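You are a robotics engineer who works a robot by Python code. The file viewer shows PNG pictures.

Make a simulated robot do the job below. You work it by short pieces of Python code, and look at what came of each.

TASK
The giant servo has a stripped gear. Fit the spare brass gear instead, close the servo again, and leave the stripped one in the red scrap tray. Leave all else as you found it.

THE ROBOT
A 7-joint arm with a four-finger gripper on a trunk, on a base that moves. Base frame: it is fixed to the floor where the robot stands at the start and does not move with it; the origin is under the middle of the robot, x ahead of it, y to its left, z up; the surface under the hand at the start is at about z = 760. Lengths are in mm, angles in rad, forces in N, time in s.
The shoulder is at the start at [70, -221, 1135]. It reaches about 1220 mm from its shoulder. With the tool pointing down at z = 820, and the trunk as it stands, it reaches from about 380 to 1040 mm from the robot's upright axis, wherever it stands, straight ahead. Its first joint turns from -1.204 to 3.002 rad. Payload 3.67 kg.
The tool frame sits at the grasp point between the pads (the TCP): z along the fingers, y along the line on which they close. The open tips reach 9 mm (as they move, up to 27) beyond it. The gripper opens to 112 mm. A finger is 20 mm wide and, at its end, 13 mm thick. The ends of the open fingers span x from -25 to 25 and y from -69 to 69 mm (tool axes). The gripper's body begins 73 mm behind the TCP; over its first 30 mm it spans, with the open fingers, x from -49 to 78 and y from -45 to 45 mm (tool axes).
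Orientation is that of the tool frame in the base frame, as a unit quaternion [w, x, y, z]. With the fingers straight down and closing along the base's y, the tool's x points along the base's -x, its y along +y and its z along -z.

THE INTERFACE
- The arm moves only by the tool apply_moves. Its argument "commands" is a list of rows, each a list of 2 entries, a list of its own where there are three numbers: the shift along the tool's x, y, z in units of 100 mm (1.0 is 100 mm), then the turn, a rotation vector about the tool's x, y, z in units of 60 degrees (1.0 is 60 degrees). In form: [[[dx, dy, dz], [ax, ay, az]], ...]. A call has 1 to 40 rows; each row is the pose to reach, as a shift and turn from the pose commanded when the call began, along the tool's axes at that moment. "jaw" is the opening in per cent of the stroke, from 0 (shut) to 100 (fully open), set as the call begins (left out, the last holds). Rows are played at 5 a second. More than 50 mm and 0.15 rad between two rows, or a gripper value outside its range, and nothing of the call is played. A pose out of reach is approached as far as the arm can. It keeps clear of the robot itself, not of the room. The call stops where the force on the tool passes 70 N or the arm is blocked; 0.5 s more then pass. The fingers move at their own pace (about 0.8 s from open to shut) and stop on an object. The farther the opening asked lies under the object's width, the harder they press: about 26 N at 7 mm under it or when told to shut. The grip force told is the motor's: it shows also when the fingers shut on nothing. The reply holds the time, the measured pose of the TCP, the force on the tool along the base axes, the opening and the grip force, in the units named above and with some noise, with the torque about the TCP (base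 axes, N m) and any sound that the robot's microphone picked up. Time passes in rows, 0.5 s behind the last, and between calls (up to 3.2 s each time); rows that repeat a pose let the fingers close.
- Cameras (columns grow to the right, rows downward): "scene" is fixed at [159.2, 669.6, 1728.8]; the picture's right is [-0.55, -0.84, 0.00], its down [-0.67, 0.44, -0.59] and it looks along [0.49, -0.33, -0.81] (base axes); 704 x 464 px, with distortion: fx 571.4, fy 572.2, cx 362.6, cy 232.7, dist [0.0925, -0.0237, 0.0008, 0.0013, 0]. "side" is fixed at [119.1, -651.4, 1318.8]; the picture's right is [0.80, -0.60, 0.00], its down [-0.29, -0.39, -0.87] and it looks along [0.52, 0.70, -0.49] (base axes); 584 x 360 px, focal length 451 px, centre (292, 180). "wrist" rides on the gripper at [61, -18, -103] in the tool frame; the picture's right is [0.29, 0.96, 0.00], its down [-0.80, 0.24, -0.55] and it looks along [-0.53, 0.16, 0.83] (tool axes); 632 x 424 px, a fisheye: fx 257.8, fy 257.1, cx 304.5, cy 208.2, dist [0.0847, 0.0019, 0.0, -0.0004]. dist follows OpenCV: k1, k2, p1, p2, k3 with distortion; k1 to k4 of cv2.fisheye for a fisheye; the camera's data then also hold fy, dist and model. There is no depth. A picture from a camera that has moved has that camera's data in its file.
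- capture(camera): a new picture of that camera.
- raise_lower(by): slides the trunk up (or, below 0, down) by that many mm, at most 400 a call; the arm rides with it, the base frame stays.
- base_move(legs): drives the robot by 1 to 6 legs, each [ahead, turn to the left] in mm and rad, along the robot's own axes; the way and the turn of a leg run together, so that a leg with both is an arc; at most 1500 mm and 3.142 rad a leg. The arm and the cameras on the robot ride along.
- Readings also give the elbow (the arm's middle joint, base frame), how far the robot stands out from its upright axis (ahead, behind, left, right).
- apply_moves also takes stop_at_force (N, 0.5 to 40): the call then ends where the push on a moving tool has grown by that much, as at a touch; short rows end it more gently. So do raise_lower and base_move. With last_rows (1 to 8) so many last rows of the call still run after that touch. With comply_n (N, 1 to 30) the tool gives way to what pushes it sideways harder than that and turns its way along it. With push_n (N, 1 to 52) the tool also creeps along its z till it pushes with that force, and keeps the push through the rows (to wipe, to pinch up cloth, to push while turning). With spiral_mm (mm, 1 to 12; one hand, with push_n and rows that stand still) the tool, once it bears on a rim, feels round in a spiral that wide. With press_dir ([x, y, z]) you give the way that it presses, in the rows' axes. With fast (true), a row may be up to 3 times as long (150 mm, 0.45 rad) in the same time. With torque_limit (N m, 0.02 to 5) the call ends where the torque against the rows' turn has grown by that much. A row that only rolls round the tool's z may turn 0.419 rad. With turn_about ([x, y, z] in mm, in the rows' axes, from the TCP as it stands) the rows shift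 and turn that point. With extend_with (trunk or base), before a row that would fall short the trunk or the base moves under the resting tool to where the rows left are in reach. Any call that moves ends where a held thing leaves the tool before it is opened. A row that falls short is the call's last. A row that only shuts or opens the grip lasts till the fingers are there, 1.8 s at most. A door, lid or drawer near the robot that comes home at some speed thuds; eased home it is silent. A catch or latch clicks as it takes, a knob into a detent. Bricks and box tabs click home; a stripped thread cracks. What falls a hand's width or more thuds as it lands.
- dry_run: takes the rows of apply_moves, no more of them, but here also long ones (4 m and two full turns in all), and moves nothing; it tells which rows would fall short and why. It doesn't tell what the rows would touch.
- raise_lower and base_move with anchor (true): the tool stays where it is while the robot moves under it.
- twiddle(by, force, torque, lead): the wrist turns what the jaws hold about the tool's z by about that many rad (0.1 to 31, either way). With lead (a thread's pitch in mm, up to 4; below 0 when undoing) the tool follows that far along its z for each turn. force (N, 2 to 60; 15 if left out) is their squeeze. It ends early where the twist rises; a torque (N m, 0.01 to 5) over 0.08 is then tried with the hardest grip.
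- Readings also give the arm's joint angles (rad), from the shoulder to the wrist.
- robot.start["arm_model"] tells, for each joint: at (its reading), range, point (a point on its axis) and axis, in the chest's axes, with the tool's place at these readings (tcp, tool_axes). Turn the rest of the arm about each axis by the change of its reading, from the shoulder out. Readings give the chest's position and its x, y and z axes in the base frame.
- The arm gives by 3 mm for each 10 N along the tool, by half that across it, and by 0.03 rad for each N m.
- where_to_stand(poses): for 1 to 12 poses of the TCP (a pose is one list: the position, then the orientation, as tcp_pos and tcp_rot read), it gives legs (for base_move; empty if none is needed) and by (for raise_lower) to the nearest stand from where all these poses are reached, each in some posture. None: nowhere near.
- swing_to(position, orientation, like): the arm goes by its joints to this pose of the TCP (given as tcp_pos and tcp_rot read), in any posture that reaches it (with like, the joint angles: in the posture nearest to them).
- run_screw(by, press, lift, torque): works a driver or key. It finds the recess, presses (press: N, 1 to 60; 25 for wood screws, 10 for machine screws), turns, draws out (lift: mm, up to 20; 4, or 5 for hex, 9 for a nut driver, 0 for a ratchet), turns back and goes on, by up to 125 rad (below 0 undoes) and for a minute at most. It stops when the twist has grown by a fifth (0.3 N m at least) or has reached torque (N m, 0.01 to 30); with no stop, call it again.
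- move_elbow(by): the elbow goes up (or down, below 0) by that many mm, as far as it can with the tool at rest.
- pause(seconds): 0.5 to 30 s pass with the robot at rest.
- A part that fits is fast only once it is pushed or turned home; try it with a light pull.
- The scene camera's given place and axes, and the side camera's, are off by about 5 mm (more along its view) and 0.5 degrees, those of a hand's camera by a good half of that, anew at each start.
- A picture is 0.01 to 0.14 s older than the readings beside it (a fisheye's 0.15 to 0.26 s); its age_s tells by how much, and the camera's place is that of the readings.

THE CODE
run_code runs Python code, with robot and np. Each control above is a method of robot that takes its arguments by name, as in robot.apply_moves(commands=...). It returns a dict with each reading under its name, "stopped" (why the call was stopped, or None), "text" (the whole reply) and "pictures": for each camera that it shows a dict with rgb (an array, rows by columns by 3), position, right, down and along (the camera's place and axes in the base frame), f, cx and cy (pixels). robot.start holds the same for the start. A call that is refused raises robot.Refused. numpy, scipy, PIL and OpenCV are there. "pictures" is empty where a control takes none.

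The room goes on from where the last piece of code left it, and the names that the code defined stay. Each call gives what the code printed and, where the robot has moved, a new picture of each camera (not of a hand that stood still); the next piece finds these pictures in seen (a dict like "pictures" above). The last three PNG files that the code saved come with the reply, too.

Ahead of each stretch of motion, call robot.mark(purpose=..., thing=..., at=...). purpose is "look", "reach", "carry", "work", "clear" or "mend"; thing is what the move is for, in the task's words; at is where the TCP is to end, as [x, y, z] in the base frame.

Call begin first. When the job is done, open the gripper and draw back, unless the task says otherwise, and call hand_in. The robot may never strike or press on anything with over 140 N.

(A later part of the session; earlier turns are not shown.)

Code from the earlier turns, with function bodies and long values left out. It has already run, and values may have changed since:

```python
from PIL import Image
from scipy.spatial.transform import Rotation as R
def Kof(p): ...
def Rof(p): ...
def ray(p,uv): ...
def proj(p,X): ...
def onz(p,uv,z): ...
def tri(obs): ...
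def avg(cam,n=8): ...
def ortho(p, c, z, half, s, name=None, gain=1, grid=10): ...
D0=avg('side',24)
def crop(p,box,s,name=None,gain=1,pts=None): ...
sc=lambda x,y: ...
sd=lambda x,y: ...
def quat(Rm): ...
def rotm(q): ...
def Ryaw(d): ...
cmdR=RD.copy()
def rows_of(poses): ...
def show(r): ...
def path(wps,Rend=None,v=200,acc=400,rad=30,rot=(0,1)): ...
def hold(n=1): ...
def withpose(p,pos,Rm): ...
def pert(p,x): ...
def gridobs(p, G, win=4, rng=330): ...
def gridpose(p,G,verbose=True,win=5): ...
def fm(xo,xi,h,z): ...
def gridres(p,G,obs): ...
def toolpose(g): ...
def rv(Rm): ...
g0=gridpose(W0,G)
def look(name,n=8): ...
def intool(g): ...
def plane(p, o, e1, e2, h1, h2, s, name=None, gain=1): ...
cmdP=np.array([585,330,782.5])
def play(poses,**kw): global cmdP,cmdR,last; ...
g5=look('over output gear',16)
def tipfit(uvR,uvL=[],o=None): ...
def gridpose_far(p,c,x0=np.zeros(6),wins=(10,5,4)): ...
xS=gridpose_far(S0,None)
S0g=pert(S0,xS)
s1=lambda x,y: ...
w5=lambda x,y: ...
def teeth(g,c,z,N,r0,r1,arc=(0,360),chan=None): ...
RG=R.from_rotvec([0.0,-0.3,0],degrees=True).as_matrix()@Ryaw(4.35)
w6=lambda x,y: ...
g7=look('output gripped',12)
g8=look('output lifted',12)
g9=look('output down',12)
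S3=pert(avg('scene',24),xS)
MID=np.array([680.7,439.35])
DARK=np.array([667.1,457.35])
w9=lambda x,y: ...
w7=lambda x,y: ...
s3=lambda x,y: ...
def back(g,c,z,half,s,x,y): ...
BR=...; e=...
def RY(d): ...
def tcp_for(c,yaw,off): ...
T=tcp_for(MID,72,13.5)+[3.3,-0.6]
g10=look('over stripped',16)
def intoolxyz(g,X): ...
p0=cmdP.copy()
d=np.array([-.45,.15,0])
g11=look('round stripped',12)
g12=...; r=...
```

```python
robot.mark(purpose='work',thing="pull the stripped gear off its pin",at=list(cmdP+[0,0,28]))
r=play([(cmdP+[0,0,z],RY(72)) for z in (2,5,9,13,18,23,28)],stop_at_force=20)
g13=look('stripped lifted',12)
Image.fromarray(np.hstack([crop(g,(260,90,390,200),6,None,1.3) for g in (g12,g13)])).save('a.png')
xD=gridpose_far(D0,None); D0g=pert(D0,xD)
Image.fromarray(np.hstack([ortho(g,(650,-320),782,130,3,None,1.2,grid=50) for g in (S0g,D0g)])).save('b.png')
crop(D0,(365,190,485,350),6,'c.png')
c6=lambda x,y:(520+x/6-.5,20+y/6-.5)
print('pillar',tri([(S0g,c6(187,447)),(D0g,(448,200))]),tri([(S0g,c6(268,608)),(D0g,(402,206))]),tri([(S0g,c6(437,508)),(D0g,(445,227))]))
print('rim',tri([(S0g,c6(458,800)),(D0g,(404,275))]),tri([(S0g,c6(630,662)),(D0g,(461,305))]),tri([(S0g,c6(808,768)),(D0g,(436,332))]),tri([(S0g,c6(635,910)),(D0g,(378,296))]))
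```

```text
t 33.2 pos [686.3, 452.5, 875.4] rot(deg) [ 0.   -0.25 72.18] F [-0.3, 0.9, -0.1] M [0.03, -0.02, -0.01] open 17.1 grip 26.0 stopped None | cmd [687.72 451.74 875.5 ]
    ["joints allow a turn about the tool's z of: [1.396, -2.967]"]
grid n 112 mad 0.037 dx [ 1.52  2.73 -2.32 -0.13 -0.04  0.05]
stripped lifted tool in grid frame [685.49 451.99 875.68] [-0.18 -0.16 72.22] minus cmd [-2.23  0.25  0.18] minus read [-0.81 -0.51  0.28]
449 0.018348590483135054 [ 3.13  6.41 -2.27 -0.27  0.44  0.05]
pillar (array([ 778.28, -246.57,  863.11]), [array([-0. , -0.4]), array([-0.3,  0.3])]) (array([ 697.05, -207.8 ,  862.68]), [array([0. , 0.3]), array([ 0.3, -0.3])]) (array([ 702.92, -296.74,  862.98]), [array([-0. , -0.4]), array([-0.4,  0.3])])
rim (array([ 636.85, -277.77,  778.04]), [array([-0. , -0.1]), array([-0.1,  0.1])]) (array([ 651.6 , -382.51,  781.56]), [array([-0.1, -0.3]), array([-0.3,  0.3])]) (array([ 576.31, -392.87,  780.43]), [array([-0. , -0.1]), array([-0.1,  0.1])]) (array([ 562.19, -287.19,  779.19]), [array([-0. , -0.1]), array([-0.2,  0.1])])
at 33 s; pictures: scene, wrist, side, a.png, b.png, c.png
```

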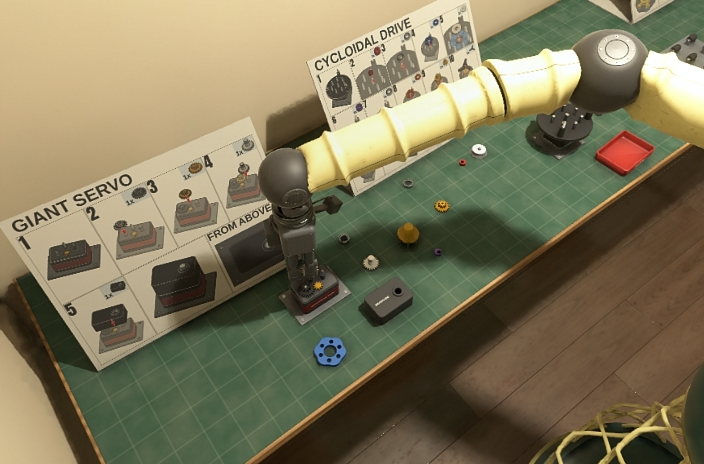

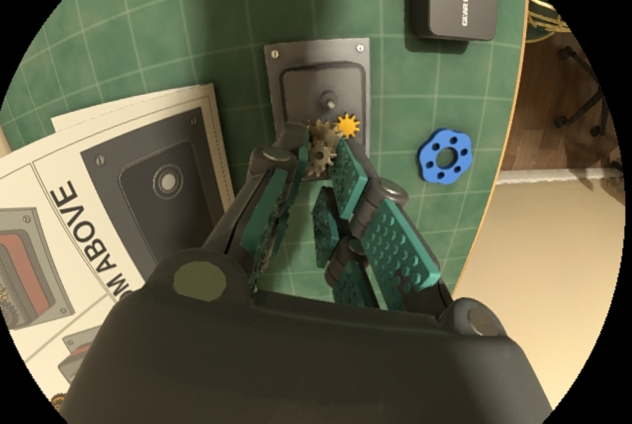

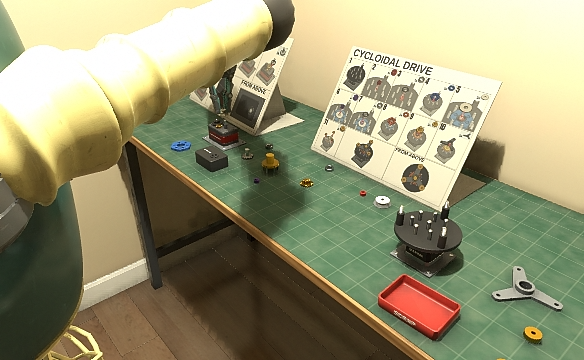

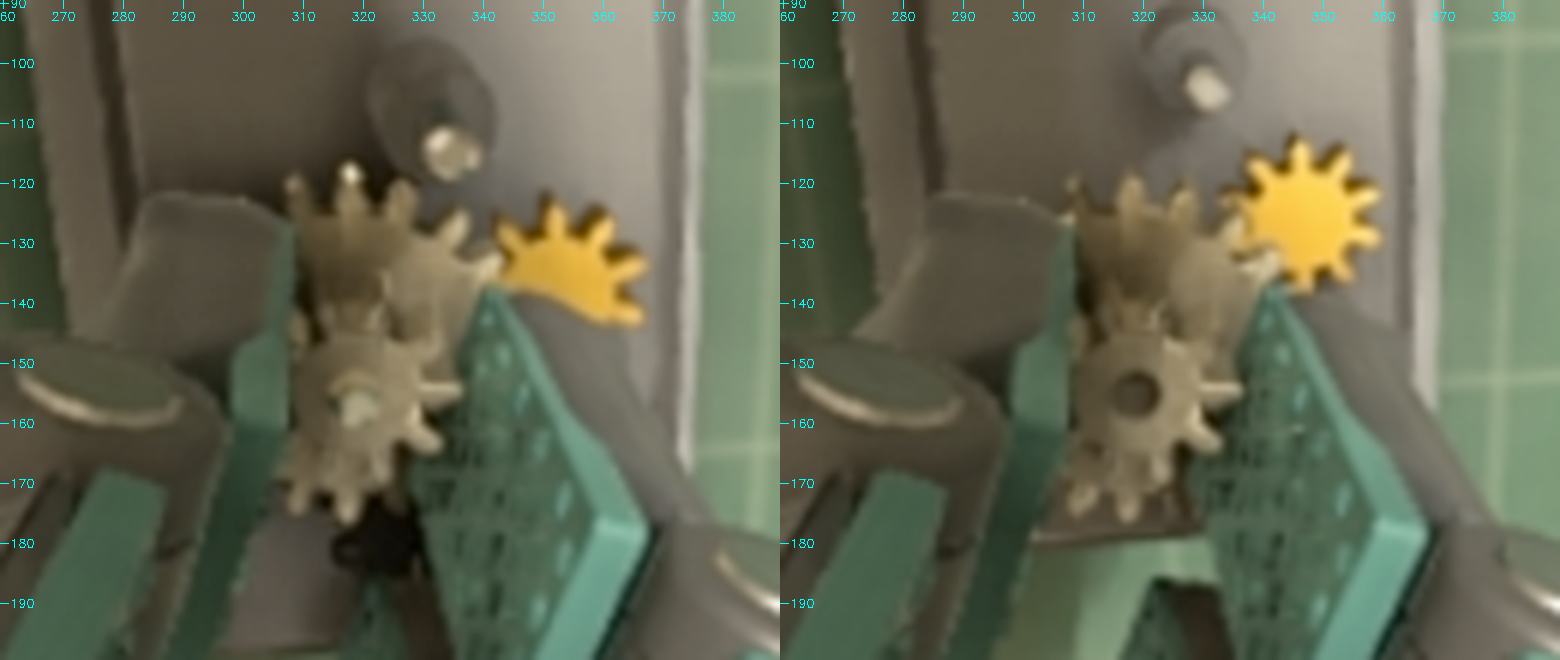

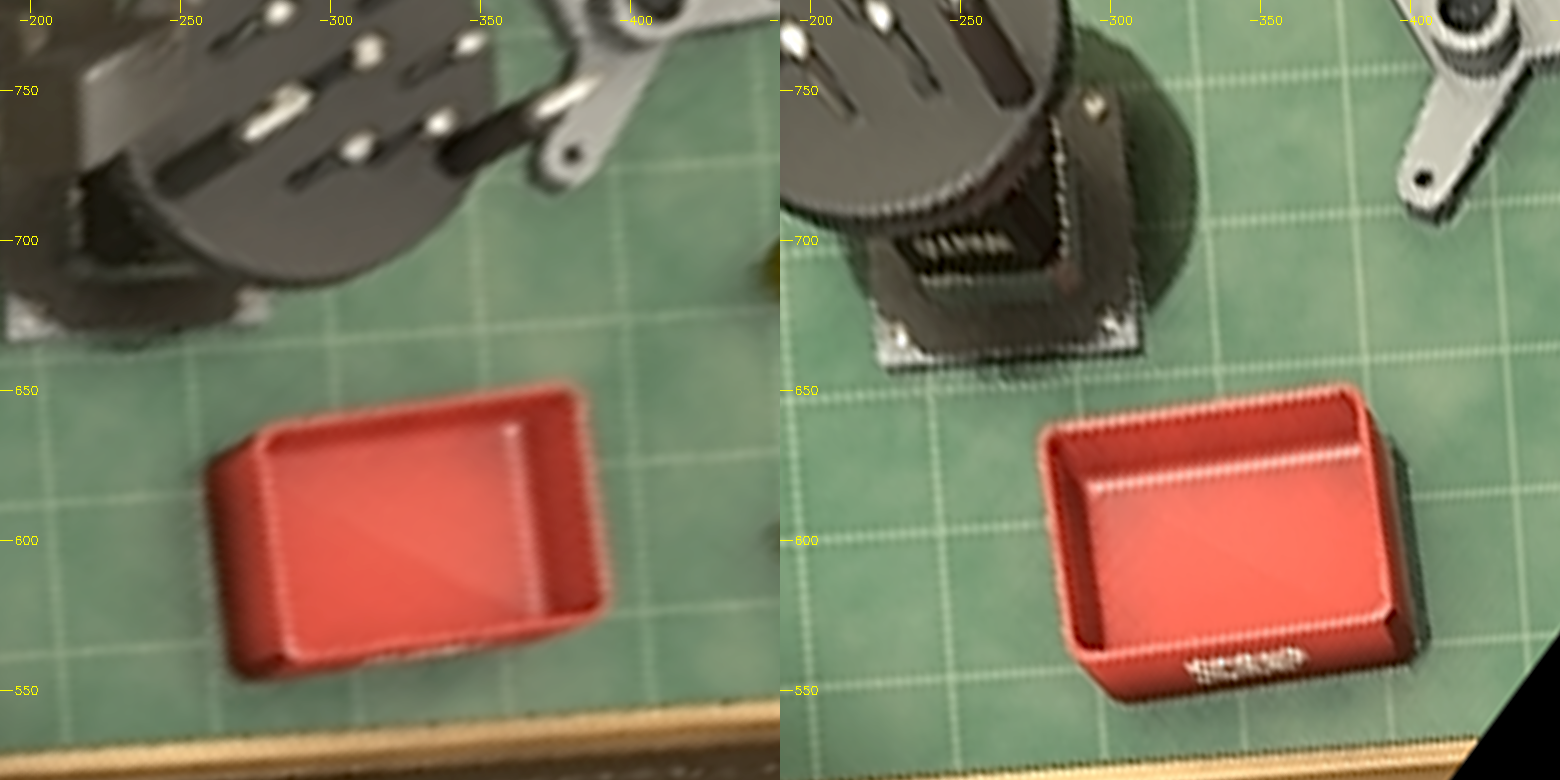

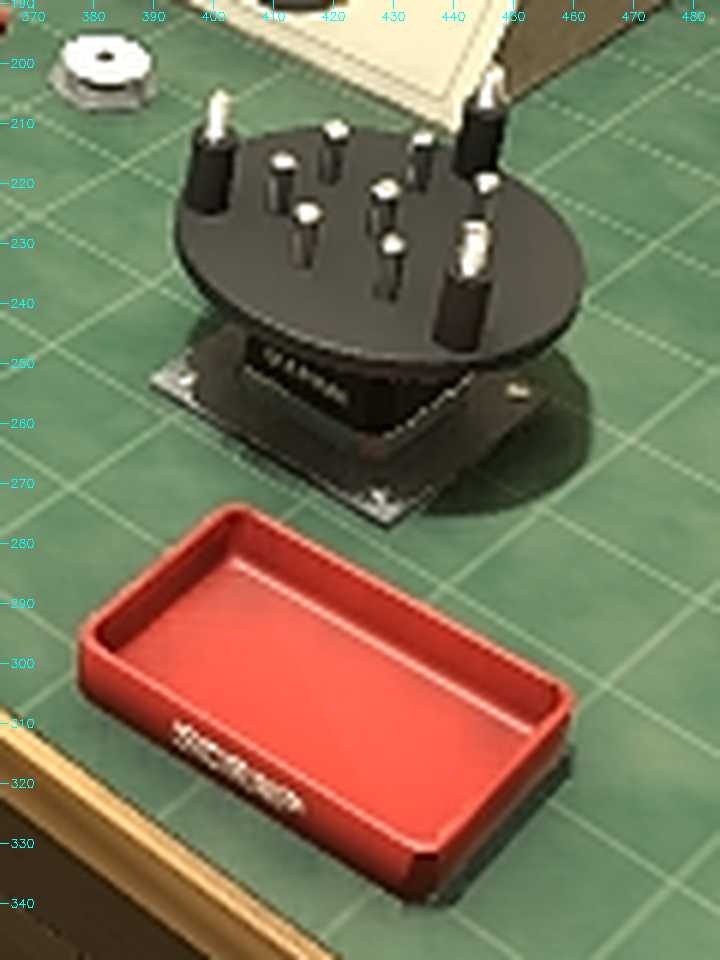

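```python
ps=path([[682,400,892],[609,-335,892],[609,-335,802]],RY(92),v=240,rad=[40,60],rot=(.05,.85))
print(len(ps),robot.dry_run(commands=rows_of(ps))['text'])
robot.mark(purpose='carry',thing="the stripped gear, to the red scrap tray",at=[609,-335,795])
r=play(ps)
if not r['stopped']:
    r=play([(cmdP+[0,0,-z],cmdR) for z in (3,5,6.5,8,9.5,11,12.5)],stop_at_force=2.5)
g14=look('in tray',8)
S4=pert(avg('scene',24),xS); D4=pert(avg('side',16),xD)
crop(S4,(285,255,345,310),16,'c.png',1.3)
crop(D4,(365,190,485,350),6,'b.png')
```

```text
21 every row is in reach
t 38.3 pos [609.5, -334.6, 801.7] rot(deg) [-0.26 -0.38 92.03] F [-0.7, -0.4, 0.8] M [0.01, 0.0, 0.0] open 17.1 grip 25.9 stopped None | cmd [ 609. -335.  802.]
    ["joints allow a turn about the tool's z of: [3.665, -2.269]"]
t 39.7 pos [609.2, -335.6, 796.8] rot(deg) [-0.13 -0.38 91.94] F [0.2, -1.0, 1.8] M [0.03, 0.0, 0.04] open 17.1 grip 25.1 stopped stopped in row 4: the force on the tool changed by as much as was asked; the commanded pose now lies on the row's line, as far along as the tool got | cmd [ 609.  -335.   796.8]
    ["joints allow a turn about the tool's z of: [3.665, -2.269]", "stopped in row 4: the force on the tool changed by as much as was asked; the commanded pose now lies on the row's line, as far along as the tool got"]
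grid n 49 mad 0.048 dx [-0.11  3.87 -0.67 -0.06  0.03  0.01]
in tray tool in grid frame [ 607.71 -335.11  799.26] [-0.39 -0.29 92.08] minus cmd [-1.29 -0.11  2.46] minus read [-1.49  0.49  2.46]
at 40 s; pictures: scene, wrist, side, c.png, b.png
```

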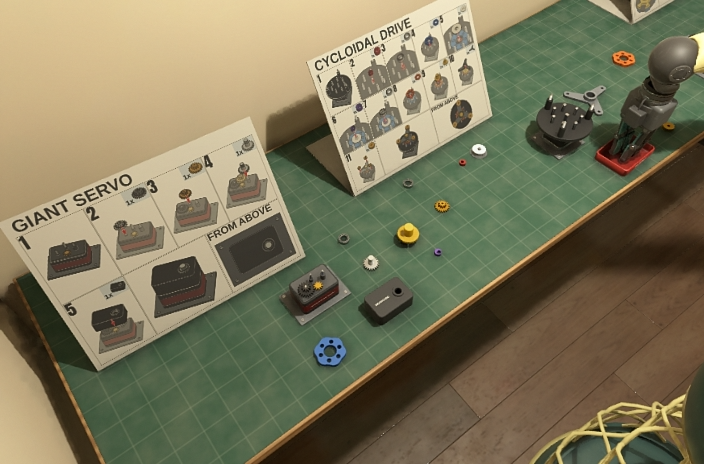

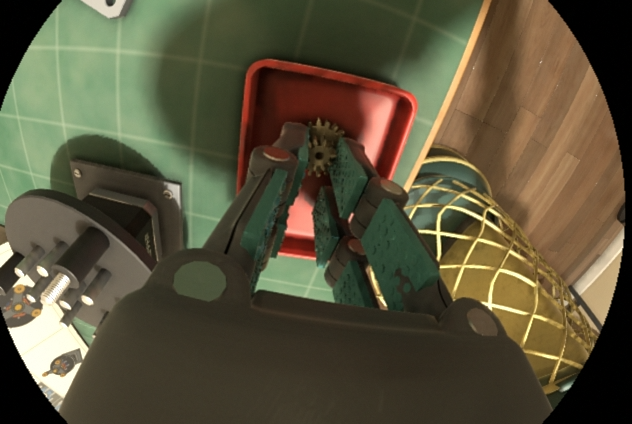

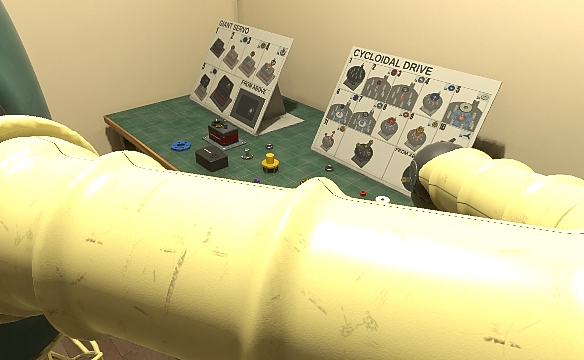

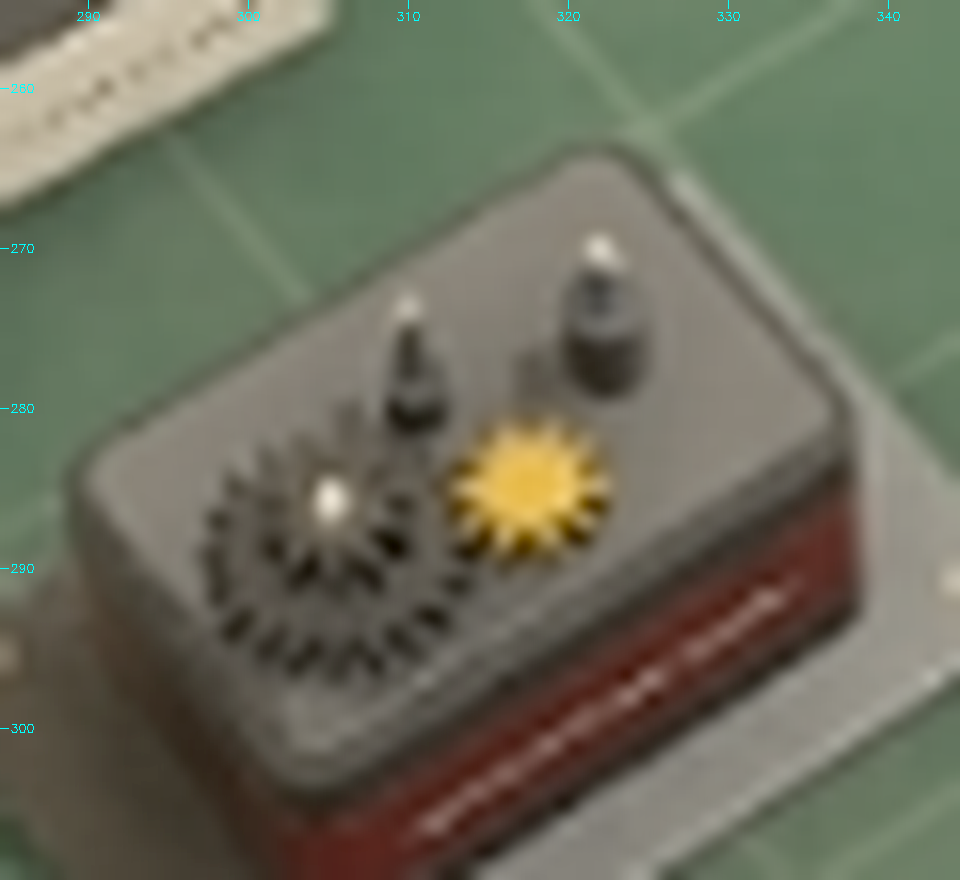

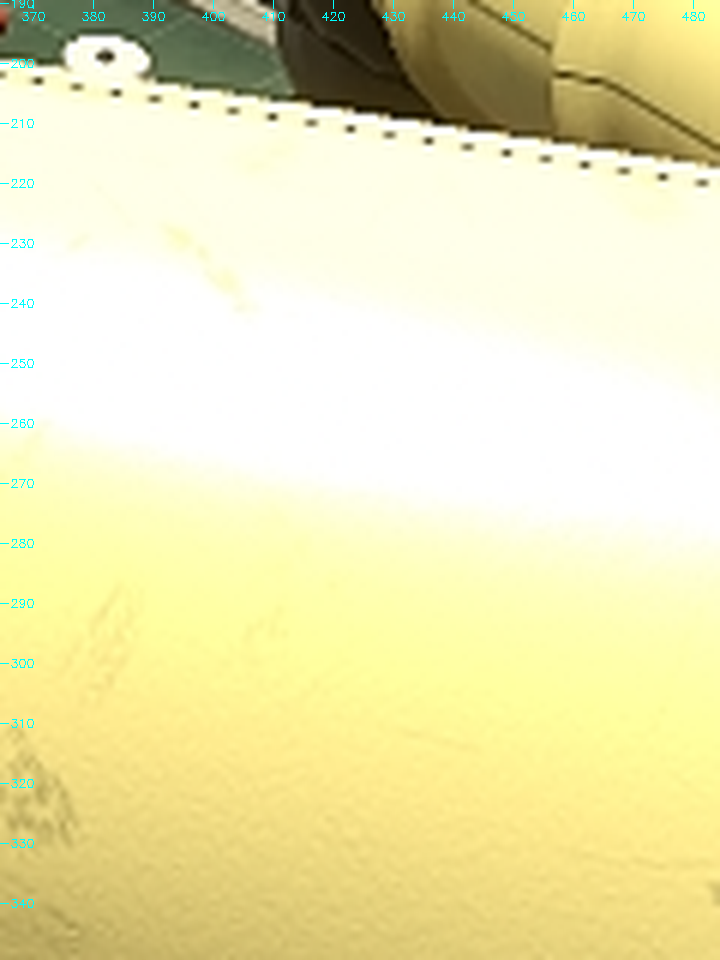

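```python
robot.mark(purpose='clear',thing="the stripped gear",at=[609,-335,845])
r=play(hold(1),jaw=25)
T=tcp_for(BR,75.3,13.4)+[2.2,-0.2]
def RY(d): return R.from_rotvec([0.05,-0.2,0],degrees=True).as_matrix()@Ryaw(d)
ps=path([[609,-335,895],[T[0],T[1],885],[T[0],T[1],812]],RY(75.3),v=240,rad=[50,55],rot=(.12,.85))
print(len(ps),robot.dry_run(commands=rows_of(ps))['text'])
robot.mark(purpose='reach',thing="the spare brass gear",at=[T[0],T[1],792])
r=play(ps)
g15=look('over brass',16)
print('brass',intoolxyz(g15,BR))
for z in (764,764.5,765): print('wheel',z,teeth(g15,BR,z,20,14.5,15.8))
print('pinion',teeth(g15,BR,773,10,6.8,8.3))
ortho(g15,BR,773,30,15,'a.png',1.3)
```

```text
t 40.4 pos [609.1, -335.3, 796.8] rot(deg) [-0.13 -0.38 91.94] F [1.0, 0.0, 0.4] M [0.0, -0.02, 0.0] open 27.9 grip 0.1 stopped None | cmd [ 609.  -335.   796.8]
    ['mean force: [-0.2, -0.09, 0.63]', "joints allow a turn about the tool's z of: [3.665, -2.269]"]
16 every row is in reach
t 44.1 pos [720.1, 110.1, 812.5] rot(deg) [ 0.   -0.25 75.46] F [-0.2, -0.3, 0.1] M [-0.02, 0.02, 0.01] open 27.9 grip 0.1 stopped None | cmd [719.81 109.51 812.  ]
    ["joints allow a turn about the tool's z of: [2.967, -2.967]"]
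grid n 112 mad 0.027 dx [ 1.48  4.79 -0.3   0.08 -0.05  0.01]
over brass tool in grid frame [716.92 109.57 814.83] [-0.04 -0.21 75.5 ] minus cmd [-2.89  0.06  2.83] minus read [-3.18 -0.53  2.33]
brass [13.19 -0.48 41.66]
wheel 764 (13.93, 0.8)
wheel 764.5 (14.11, 0.7)
wheel 765 (14.36, 0.6)
pinion (25.87, 0.2)
at 44 s; pictures: scene, wrist, side, a.png
```

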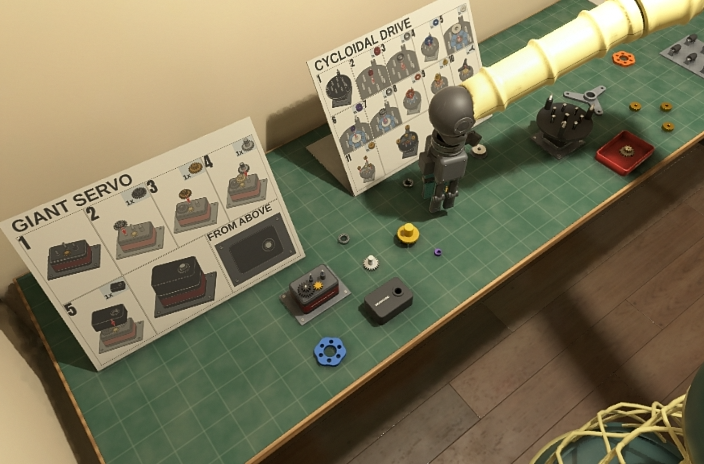

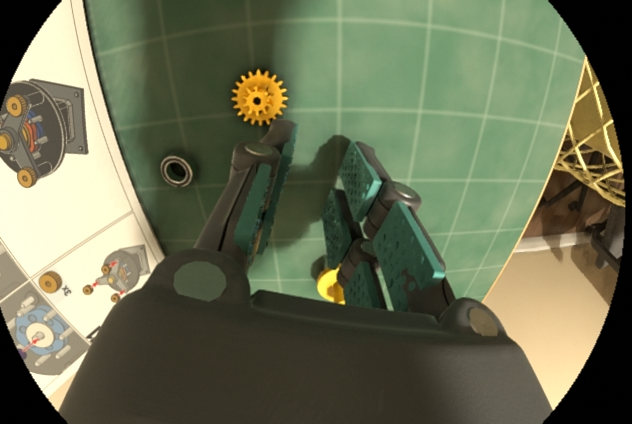

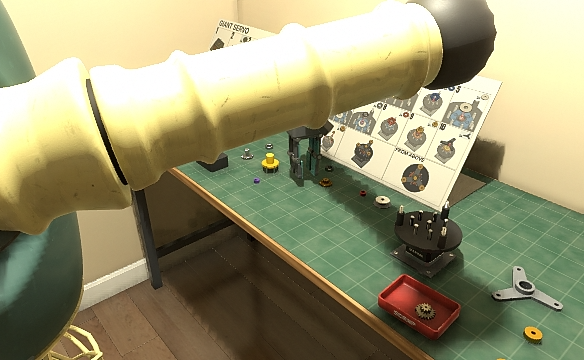

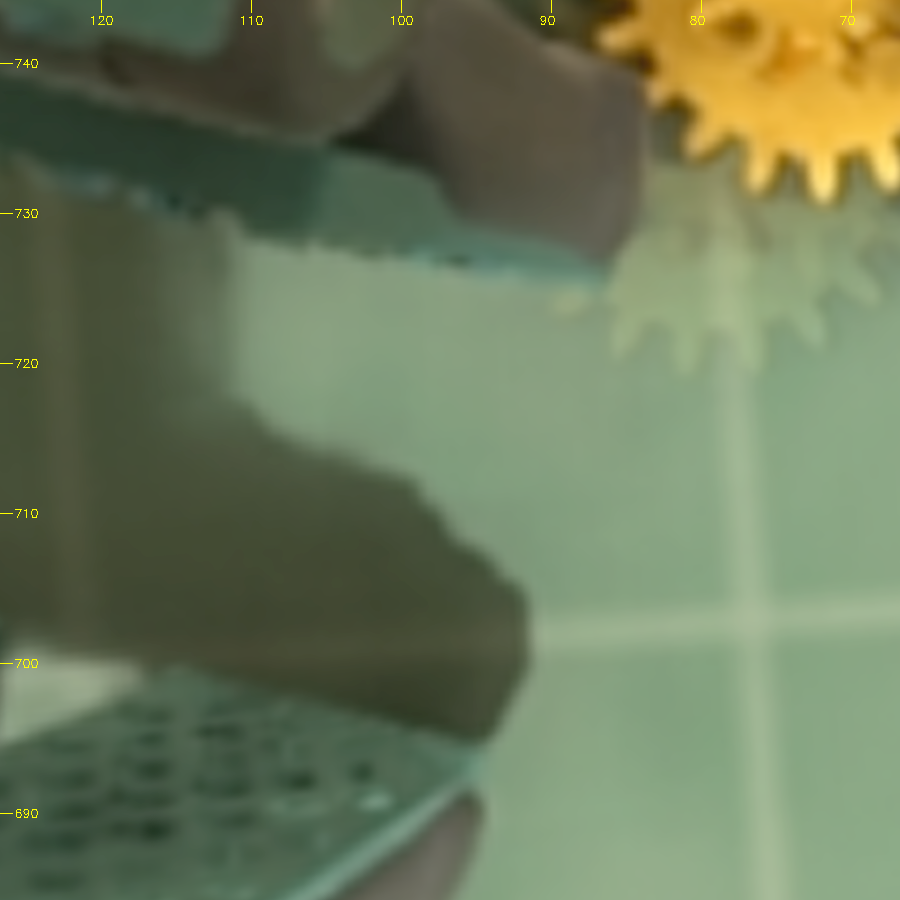

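```python
print(last['text'])
for i in range(5):
    q=robot.capture(camera='wrist')['pictures']['wrist']; a=q['rgb'][50:150,210:310].astype(float); m=(a[...,0]>a[...,1]*1.15)&(a[...,0]>a[...,2]*2)
    yy,xx=np.nonzero(m); print(q['age_s'],xx.mean()+210,yy.mean()+50,len(xx))
g15=look('over brass',16); S5=pert(avg('scene',16),xS); D5=pert(avg('side',16),xD)
B2=onz(g15,(257,100.5),773)[0]; print(B2)
ortho(g15,B2,773,30,15,'a.png',1.3)
Image.fromarray(np.vstack([crop(g,(260,60,704,380),2.5) for g in (S4,S5)])).save('b.png')
crop(D5,(240,120,400,220),7,'c.png')
```

```text
time_s: 44.1
tcp_pos: [720.1, 110.1, 812.5]
tcp_rot: [0.002, -0.612, 0.791, 0.0]
contact_force: [-0.2, -0.3, 0.1]
moment: [-0.02, 0.02, 0.01]
opening: 27.9
grasp_force: 0.1
joint angles: [1.723, 0.258, 1.178, 1.646, -1.443, -1.206, 0.019]
elbow: [576.8, -323.1, 1201.1]
joints allow a turn about the tool's z of: [2.967, -2.967]
trunk travel left (down, up): [-583.0, 257.0]
robot x, y, heading: [-1.4, 0.3, -0.005]
stands out: [772.0, 280.0, 300.0, 406.0]
chest position: [0.9, -0.3, 1135.1]
chest axes: [[1.0, 0.0002, -0.0002], [-0.0002, 1.0, 0.0003], [0.0002, -0.0003, 1.0]]
0.23 258.38633433605503 97.05672539750752 2327
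0.23 258.4959453691848 97.1015791720017 2343
0.23 258.4024860694385 97.07201028718389 2333
0.23 258.4420103092784 97.06958762886597 2328
0.23 258.4129502572899 97.10849056603774 2332
grid n 112 mad 0.029 dx [ 1.34  4.69 -0.45  0.09 -0.06  0.01]
over brass tool in grid frame [716.8  109.49 814.7 ] [-0.05 -0.23 75.5 ] minus cmd [-3.   -0.02  2.7 ] minus read [-3.3  -0.61  2.2 ]
[747.26  73.36 773.  ]
at 44 s; pictures: a.png, b.png, c.png
```

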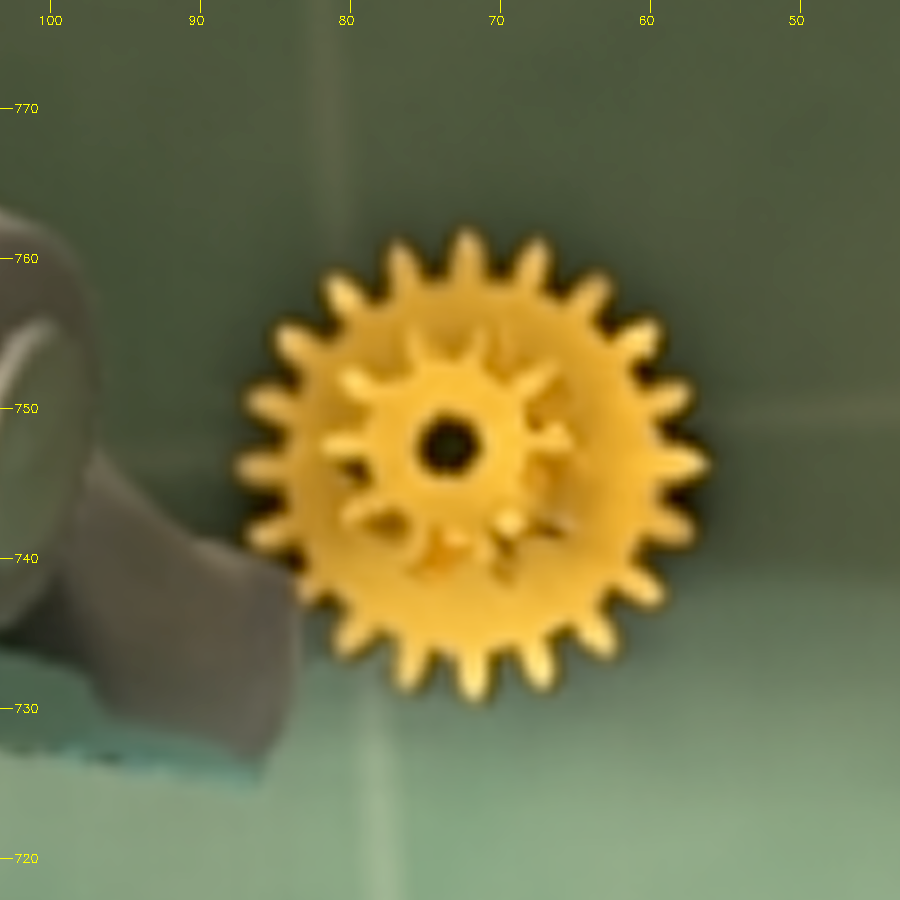

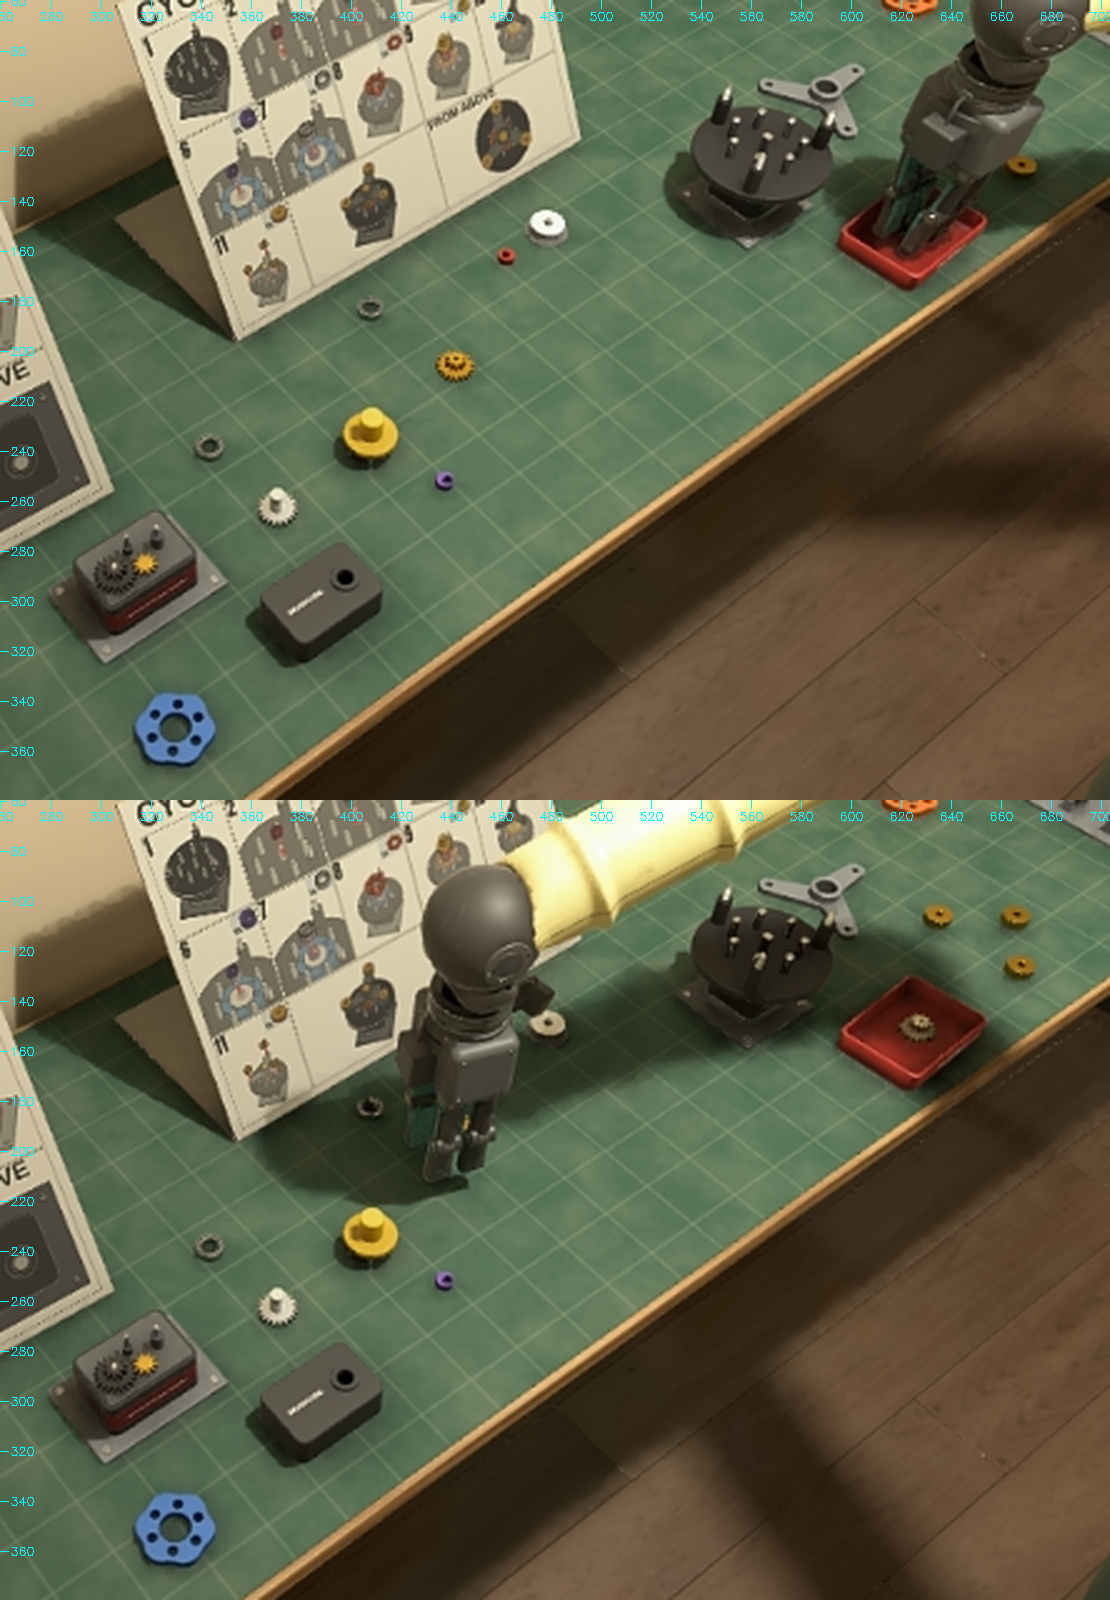

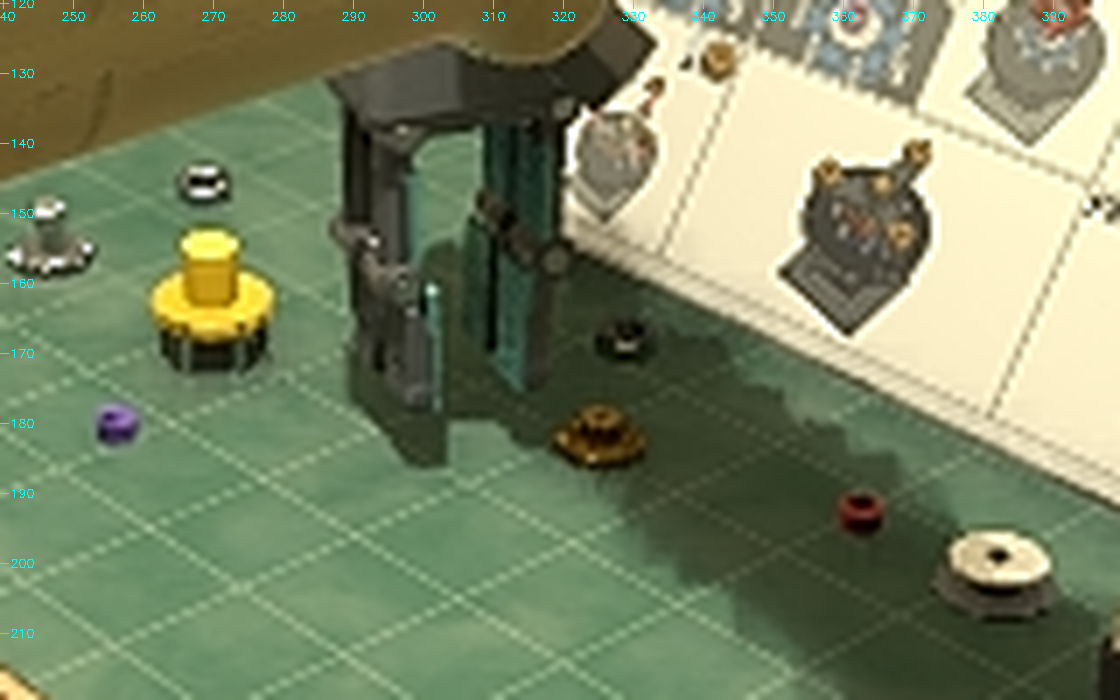

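```python
def bore(g,c,z,rad=3.6):
    im=ortho(g,c,z,5,20,None,1,grid=0).astype(float)[...,0]; yy,xx=np.mgrid[:200,:200]; cy=cx=99.5
    for i in range(5):
        rr=np.hypot(yy-cy,xx-cx)/20; m=rr<rad; hi=np.median(im[(rr>rad-.5)&m]); lo=np.median(im[rr<1.2]); w=(im<(hi+lo)/2)&m
        cy,cx=yy[w].mean(),xx[w].mean()
    return np.array([c[0]-(cy-99.5)/20,c[1]-(cx-99.5)/20,z]),2*np.sqrt(w.sum()/np.pi)/20
BR,dia=bore(g15,B2,773); print(BR,dia)
for z in (764,764.5,765): print('wheel',z,teeth(g15,BR,z,20,14.5,15.8))
print('pinion',teeth(g15,BR,773,10,6.8,8.3))
ph=teeth(g15,BR,764.5,20,14.5,15.8)[0]; ph=(ph+9)%18-9
YB=90+ph-0.2
def RY(d): return R.from_rotvec([0.08,-0.1,0],degrees=True).as_matrix()@Ryaw(d)
T=tcp_for(BR,YB,13.4)+[2.7,0]
robot.mark(purpose='reach',thing="the spare brass gear",at=[T[0],T[1],792])
r=play(path([[T[0],T[1],812],[T[0],T[1],803]],RY(YB),v=80,rad=8))
g16=look('over brass 2',12)
BR2,dia=bore(g16,BR,773); print(BR2,dia,intoolxyz(g16,BR2),teeth(g16,BR2,764.5,20,14.5,15.8))
ortho(g16,BR,773,30,15,'a.png',1.3)
```

```text
[747.49  73.43 773.  ] 4.1019337614928855
wheel 764 (0.83, 29.3)
wheel 764.5 (0.79, 29.6)
wheel 765 (0.75, 29.5)
pinion (17.71, 9.5)
t 45.6 pos [750.0, 86.2, 804.9] rot(deg) [-0.25 -0.25 90.49] F [-0.5, -0.4, -1.0] M [0.02, 0.01, 0.0] open 27.9 grip 0.0 stopped None | cmd [750.06  86.83 803.  ]
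    ["joints allow a turn about the tool's z of: [3.316, -2.618]"]
grid n 107 mad 0.035 dx [ 0.39  4.05  0.96 -0.08  0.01  0.04]
over brass 2 tool in grid frame [748.02  86.91 806.54] [-0.22 -0.24 90.55] minus cmd [-2.04  0.08  3.54] minus read [-1.98  0.71  1.64]
[744.64  74.12 773.  ] 4.8349434372428375 [12.76  3.67 33.52] (3.43, 1.7)
at 46 s; pictures: scene, wrist, side, a.png
```

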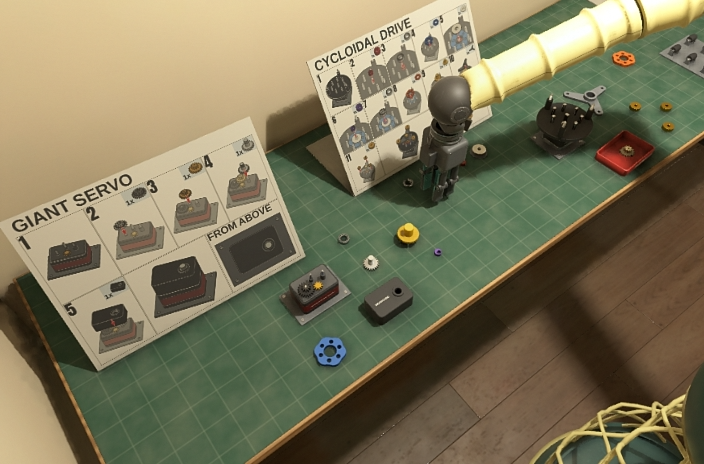

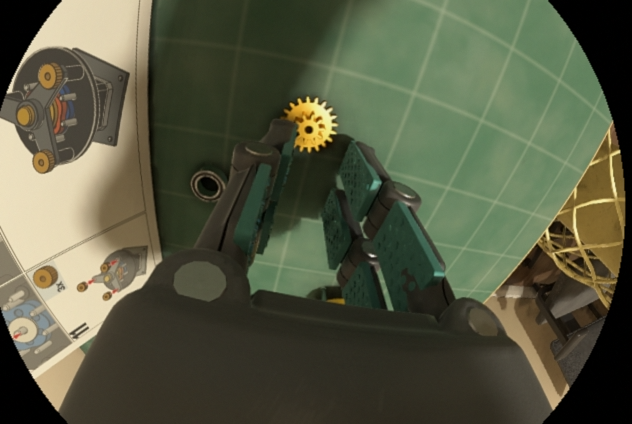

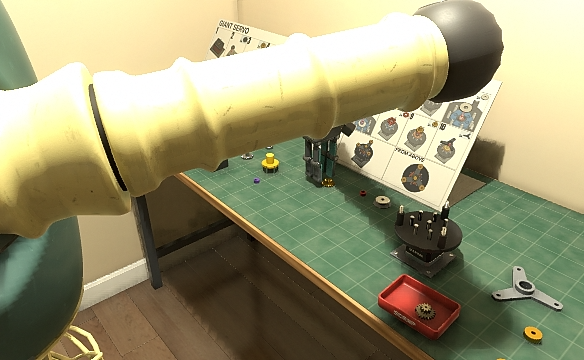

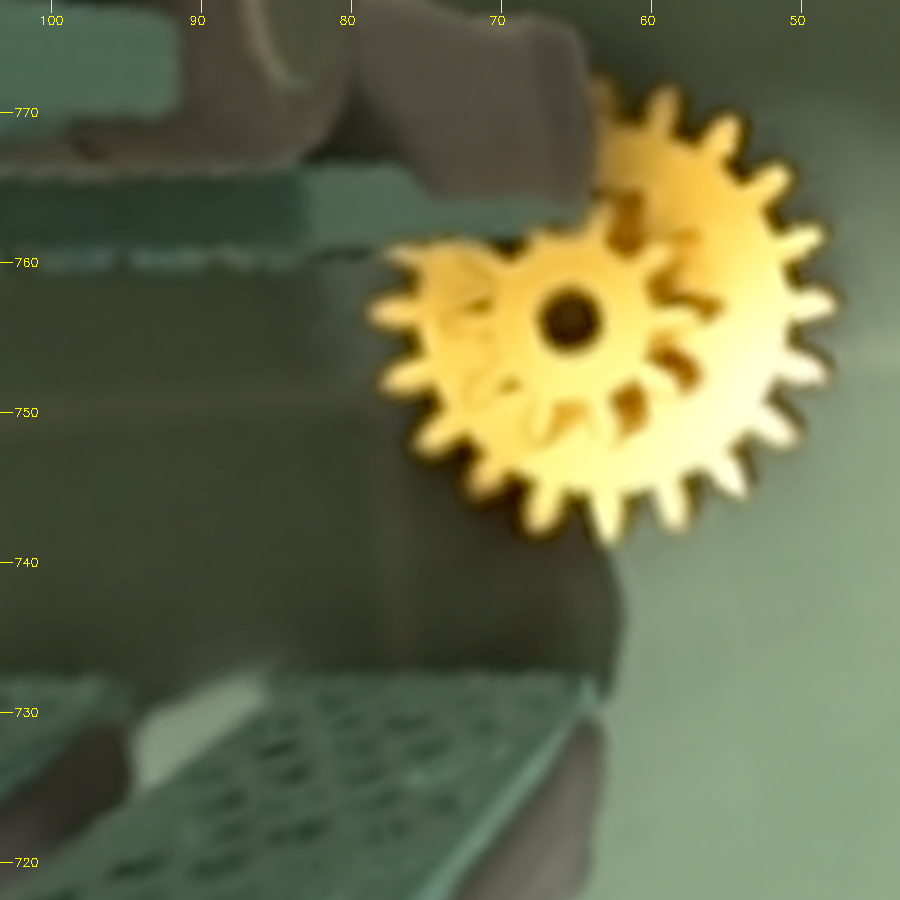

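```python
BR,dia=bore(g16,(756.1,65.4),773); print(BR,dia,intoolxyz(g16,BR),teeth(g16,BR,764.5,20,14.5,15.8),teeth(g16,BR,773,10,6.8,8.3))
print(last['pictures'].keys())
if 'wrist' in last['pictures']:
    q=dict(g16); q['rgb']=last['pictures']['wrist']['rgb']; print('at end of move',bore(q,BR,773))
g16=look('over brass 2',12); print('now',bore(g16,BR,773))
D6=pert(avg('side',16),xD)
Image.fromarray(np.hstack([crop(g,(300,160,350,200),12,pts=proj(g,[[*BR[:2],773],[747.5,73.4,773]])) for g in (D5,D6)])).save('a.png')
```

```text
[756.09  65.41 773.  ] 4.210306112573681 [21.58 -7.69 33.57] (1.11, 28.1) (16.77, 10.6)
dict_keys([])
grid n 107 mad 0.039 dx [ 0.39  4.05  0.97 -0.08  0.01  0.04]
over brass 2 tool in grid frame [748.02  86.9  806.54] [-0.22 -0.24 90.55] minus cmd [-2.04  0.07  3.54] minus read [-1.98  0.7   1.64]
now (array([756.09,  65.41, 773.  ]), np.float64(4.217859592116843))
at 46 s; pictures: a.png
```

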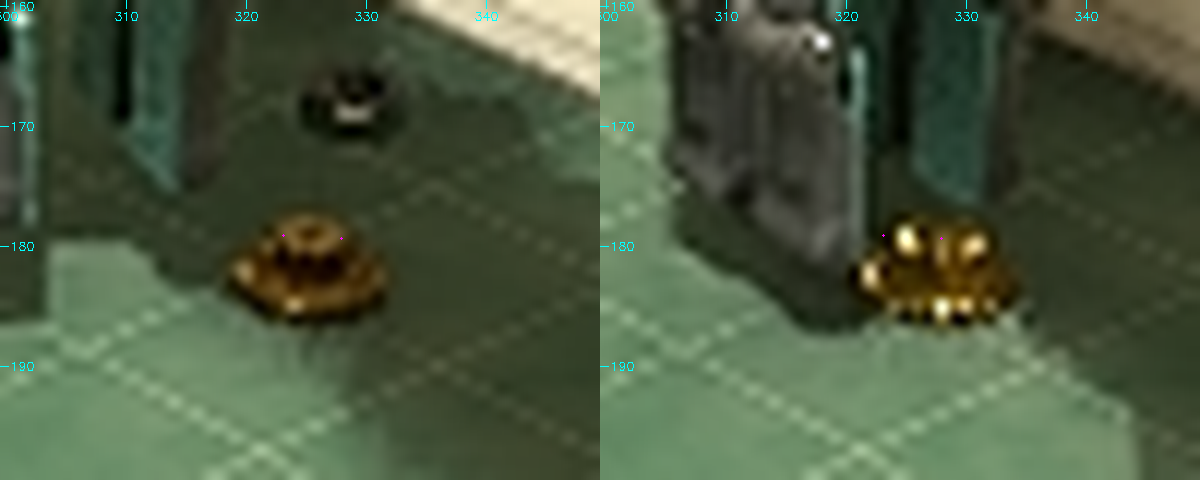

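```python
YB=91.1; T=tcp_for(BR,YB,13.4)+[2.0,-0.1]
robot.mark(purpose='reach',thing="the spare brass gear",at=[T[0],T[1],792])
r=play(path([[T[0],T[1],801],[T[0],T[1],792]],RY(YB),v=24,acc=100,rad=5),stop_at_force=3.5)
g17=look('round brass',12)
B3,dia=bore(g17,BR,773); e=intoolxyz(g17,B3); print(B3,dia,e)
ims=[g17]
if not r['stopped'] and abs(dia-4.2)<.4 and abs(e[1])<1.3 and abs(e[0]-13.4)<1.3:
    r=play(hold(1),jaw=0)
    g18=look('brass gripped',12); ims.append(g18)
    B3,dia=bore(g18,BR,773); print(B3,dia,intoolxyz(g18,B3))
Image.fromarray(np.hstack([crop(g,(260,90,390,200),6,None,1.3) for g in ims])).save('a.png')
```

```text
t 47.2 pos [757.0, 78.5, 793.0] rot(deg) [-0.13 -0.26 90.97] F [0.3, 0.0, 0.4] M [-0.05, 0.0, -0.01] open 27.9 grip 0.1 stopped None | cmd [757.83  78.71 792.  ]
    ["joints allow a turn about the tool's z of: [4.014, -2.618]"]
grid n 104 mad 0.043 dx [ 1.02  3.85 -0.69 -0.01  0.11 -0.  ]
round brass tool in grid frame [756.14  79.22 795.18] [-0.2  -0.2  90.98] minus cmd [-1.69  0.51  3.18] minus read [-0.86  0.72  2.18]
[756.05  65.47 773.  ] 4.178432392319029 [13.75  0.42 22.18]
t 47.8 pos [757.2, 78.3, 792.9] rot(deg) [-0.13 -0.26 90.97] F [-0.1, 0.4, 0.3] M [0.0, 0.01, -0.01] open 17.0 grip 25.7 stopped None | cmd [757.83  78.71 792.  ]
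    ['mean force: [-0.17, 0.23, 0.25]', "joints allow a turn about the tool's z of: [4.014, -2.618]"]
grid n 105 mad 0.045 dx [ 0.48  3.91 -0.74 -0.01  0.04 -0.01]
brass gripped tool in grid frame [755.93  79.   794.92] [-0.24 -0.26 90.96] minus cmd [-1.9   0.29  2.92] minus read [-1.27  0.7   2.02]
[755.64  65.67 773.  ] 4.448161701780235 [13.34  0.63 21.92]
at 48 s; pictures: scene, wrist, side, a.png
```

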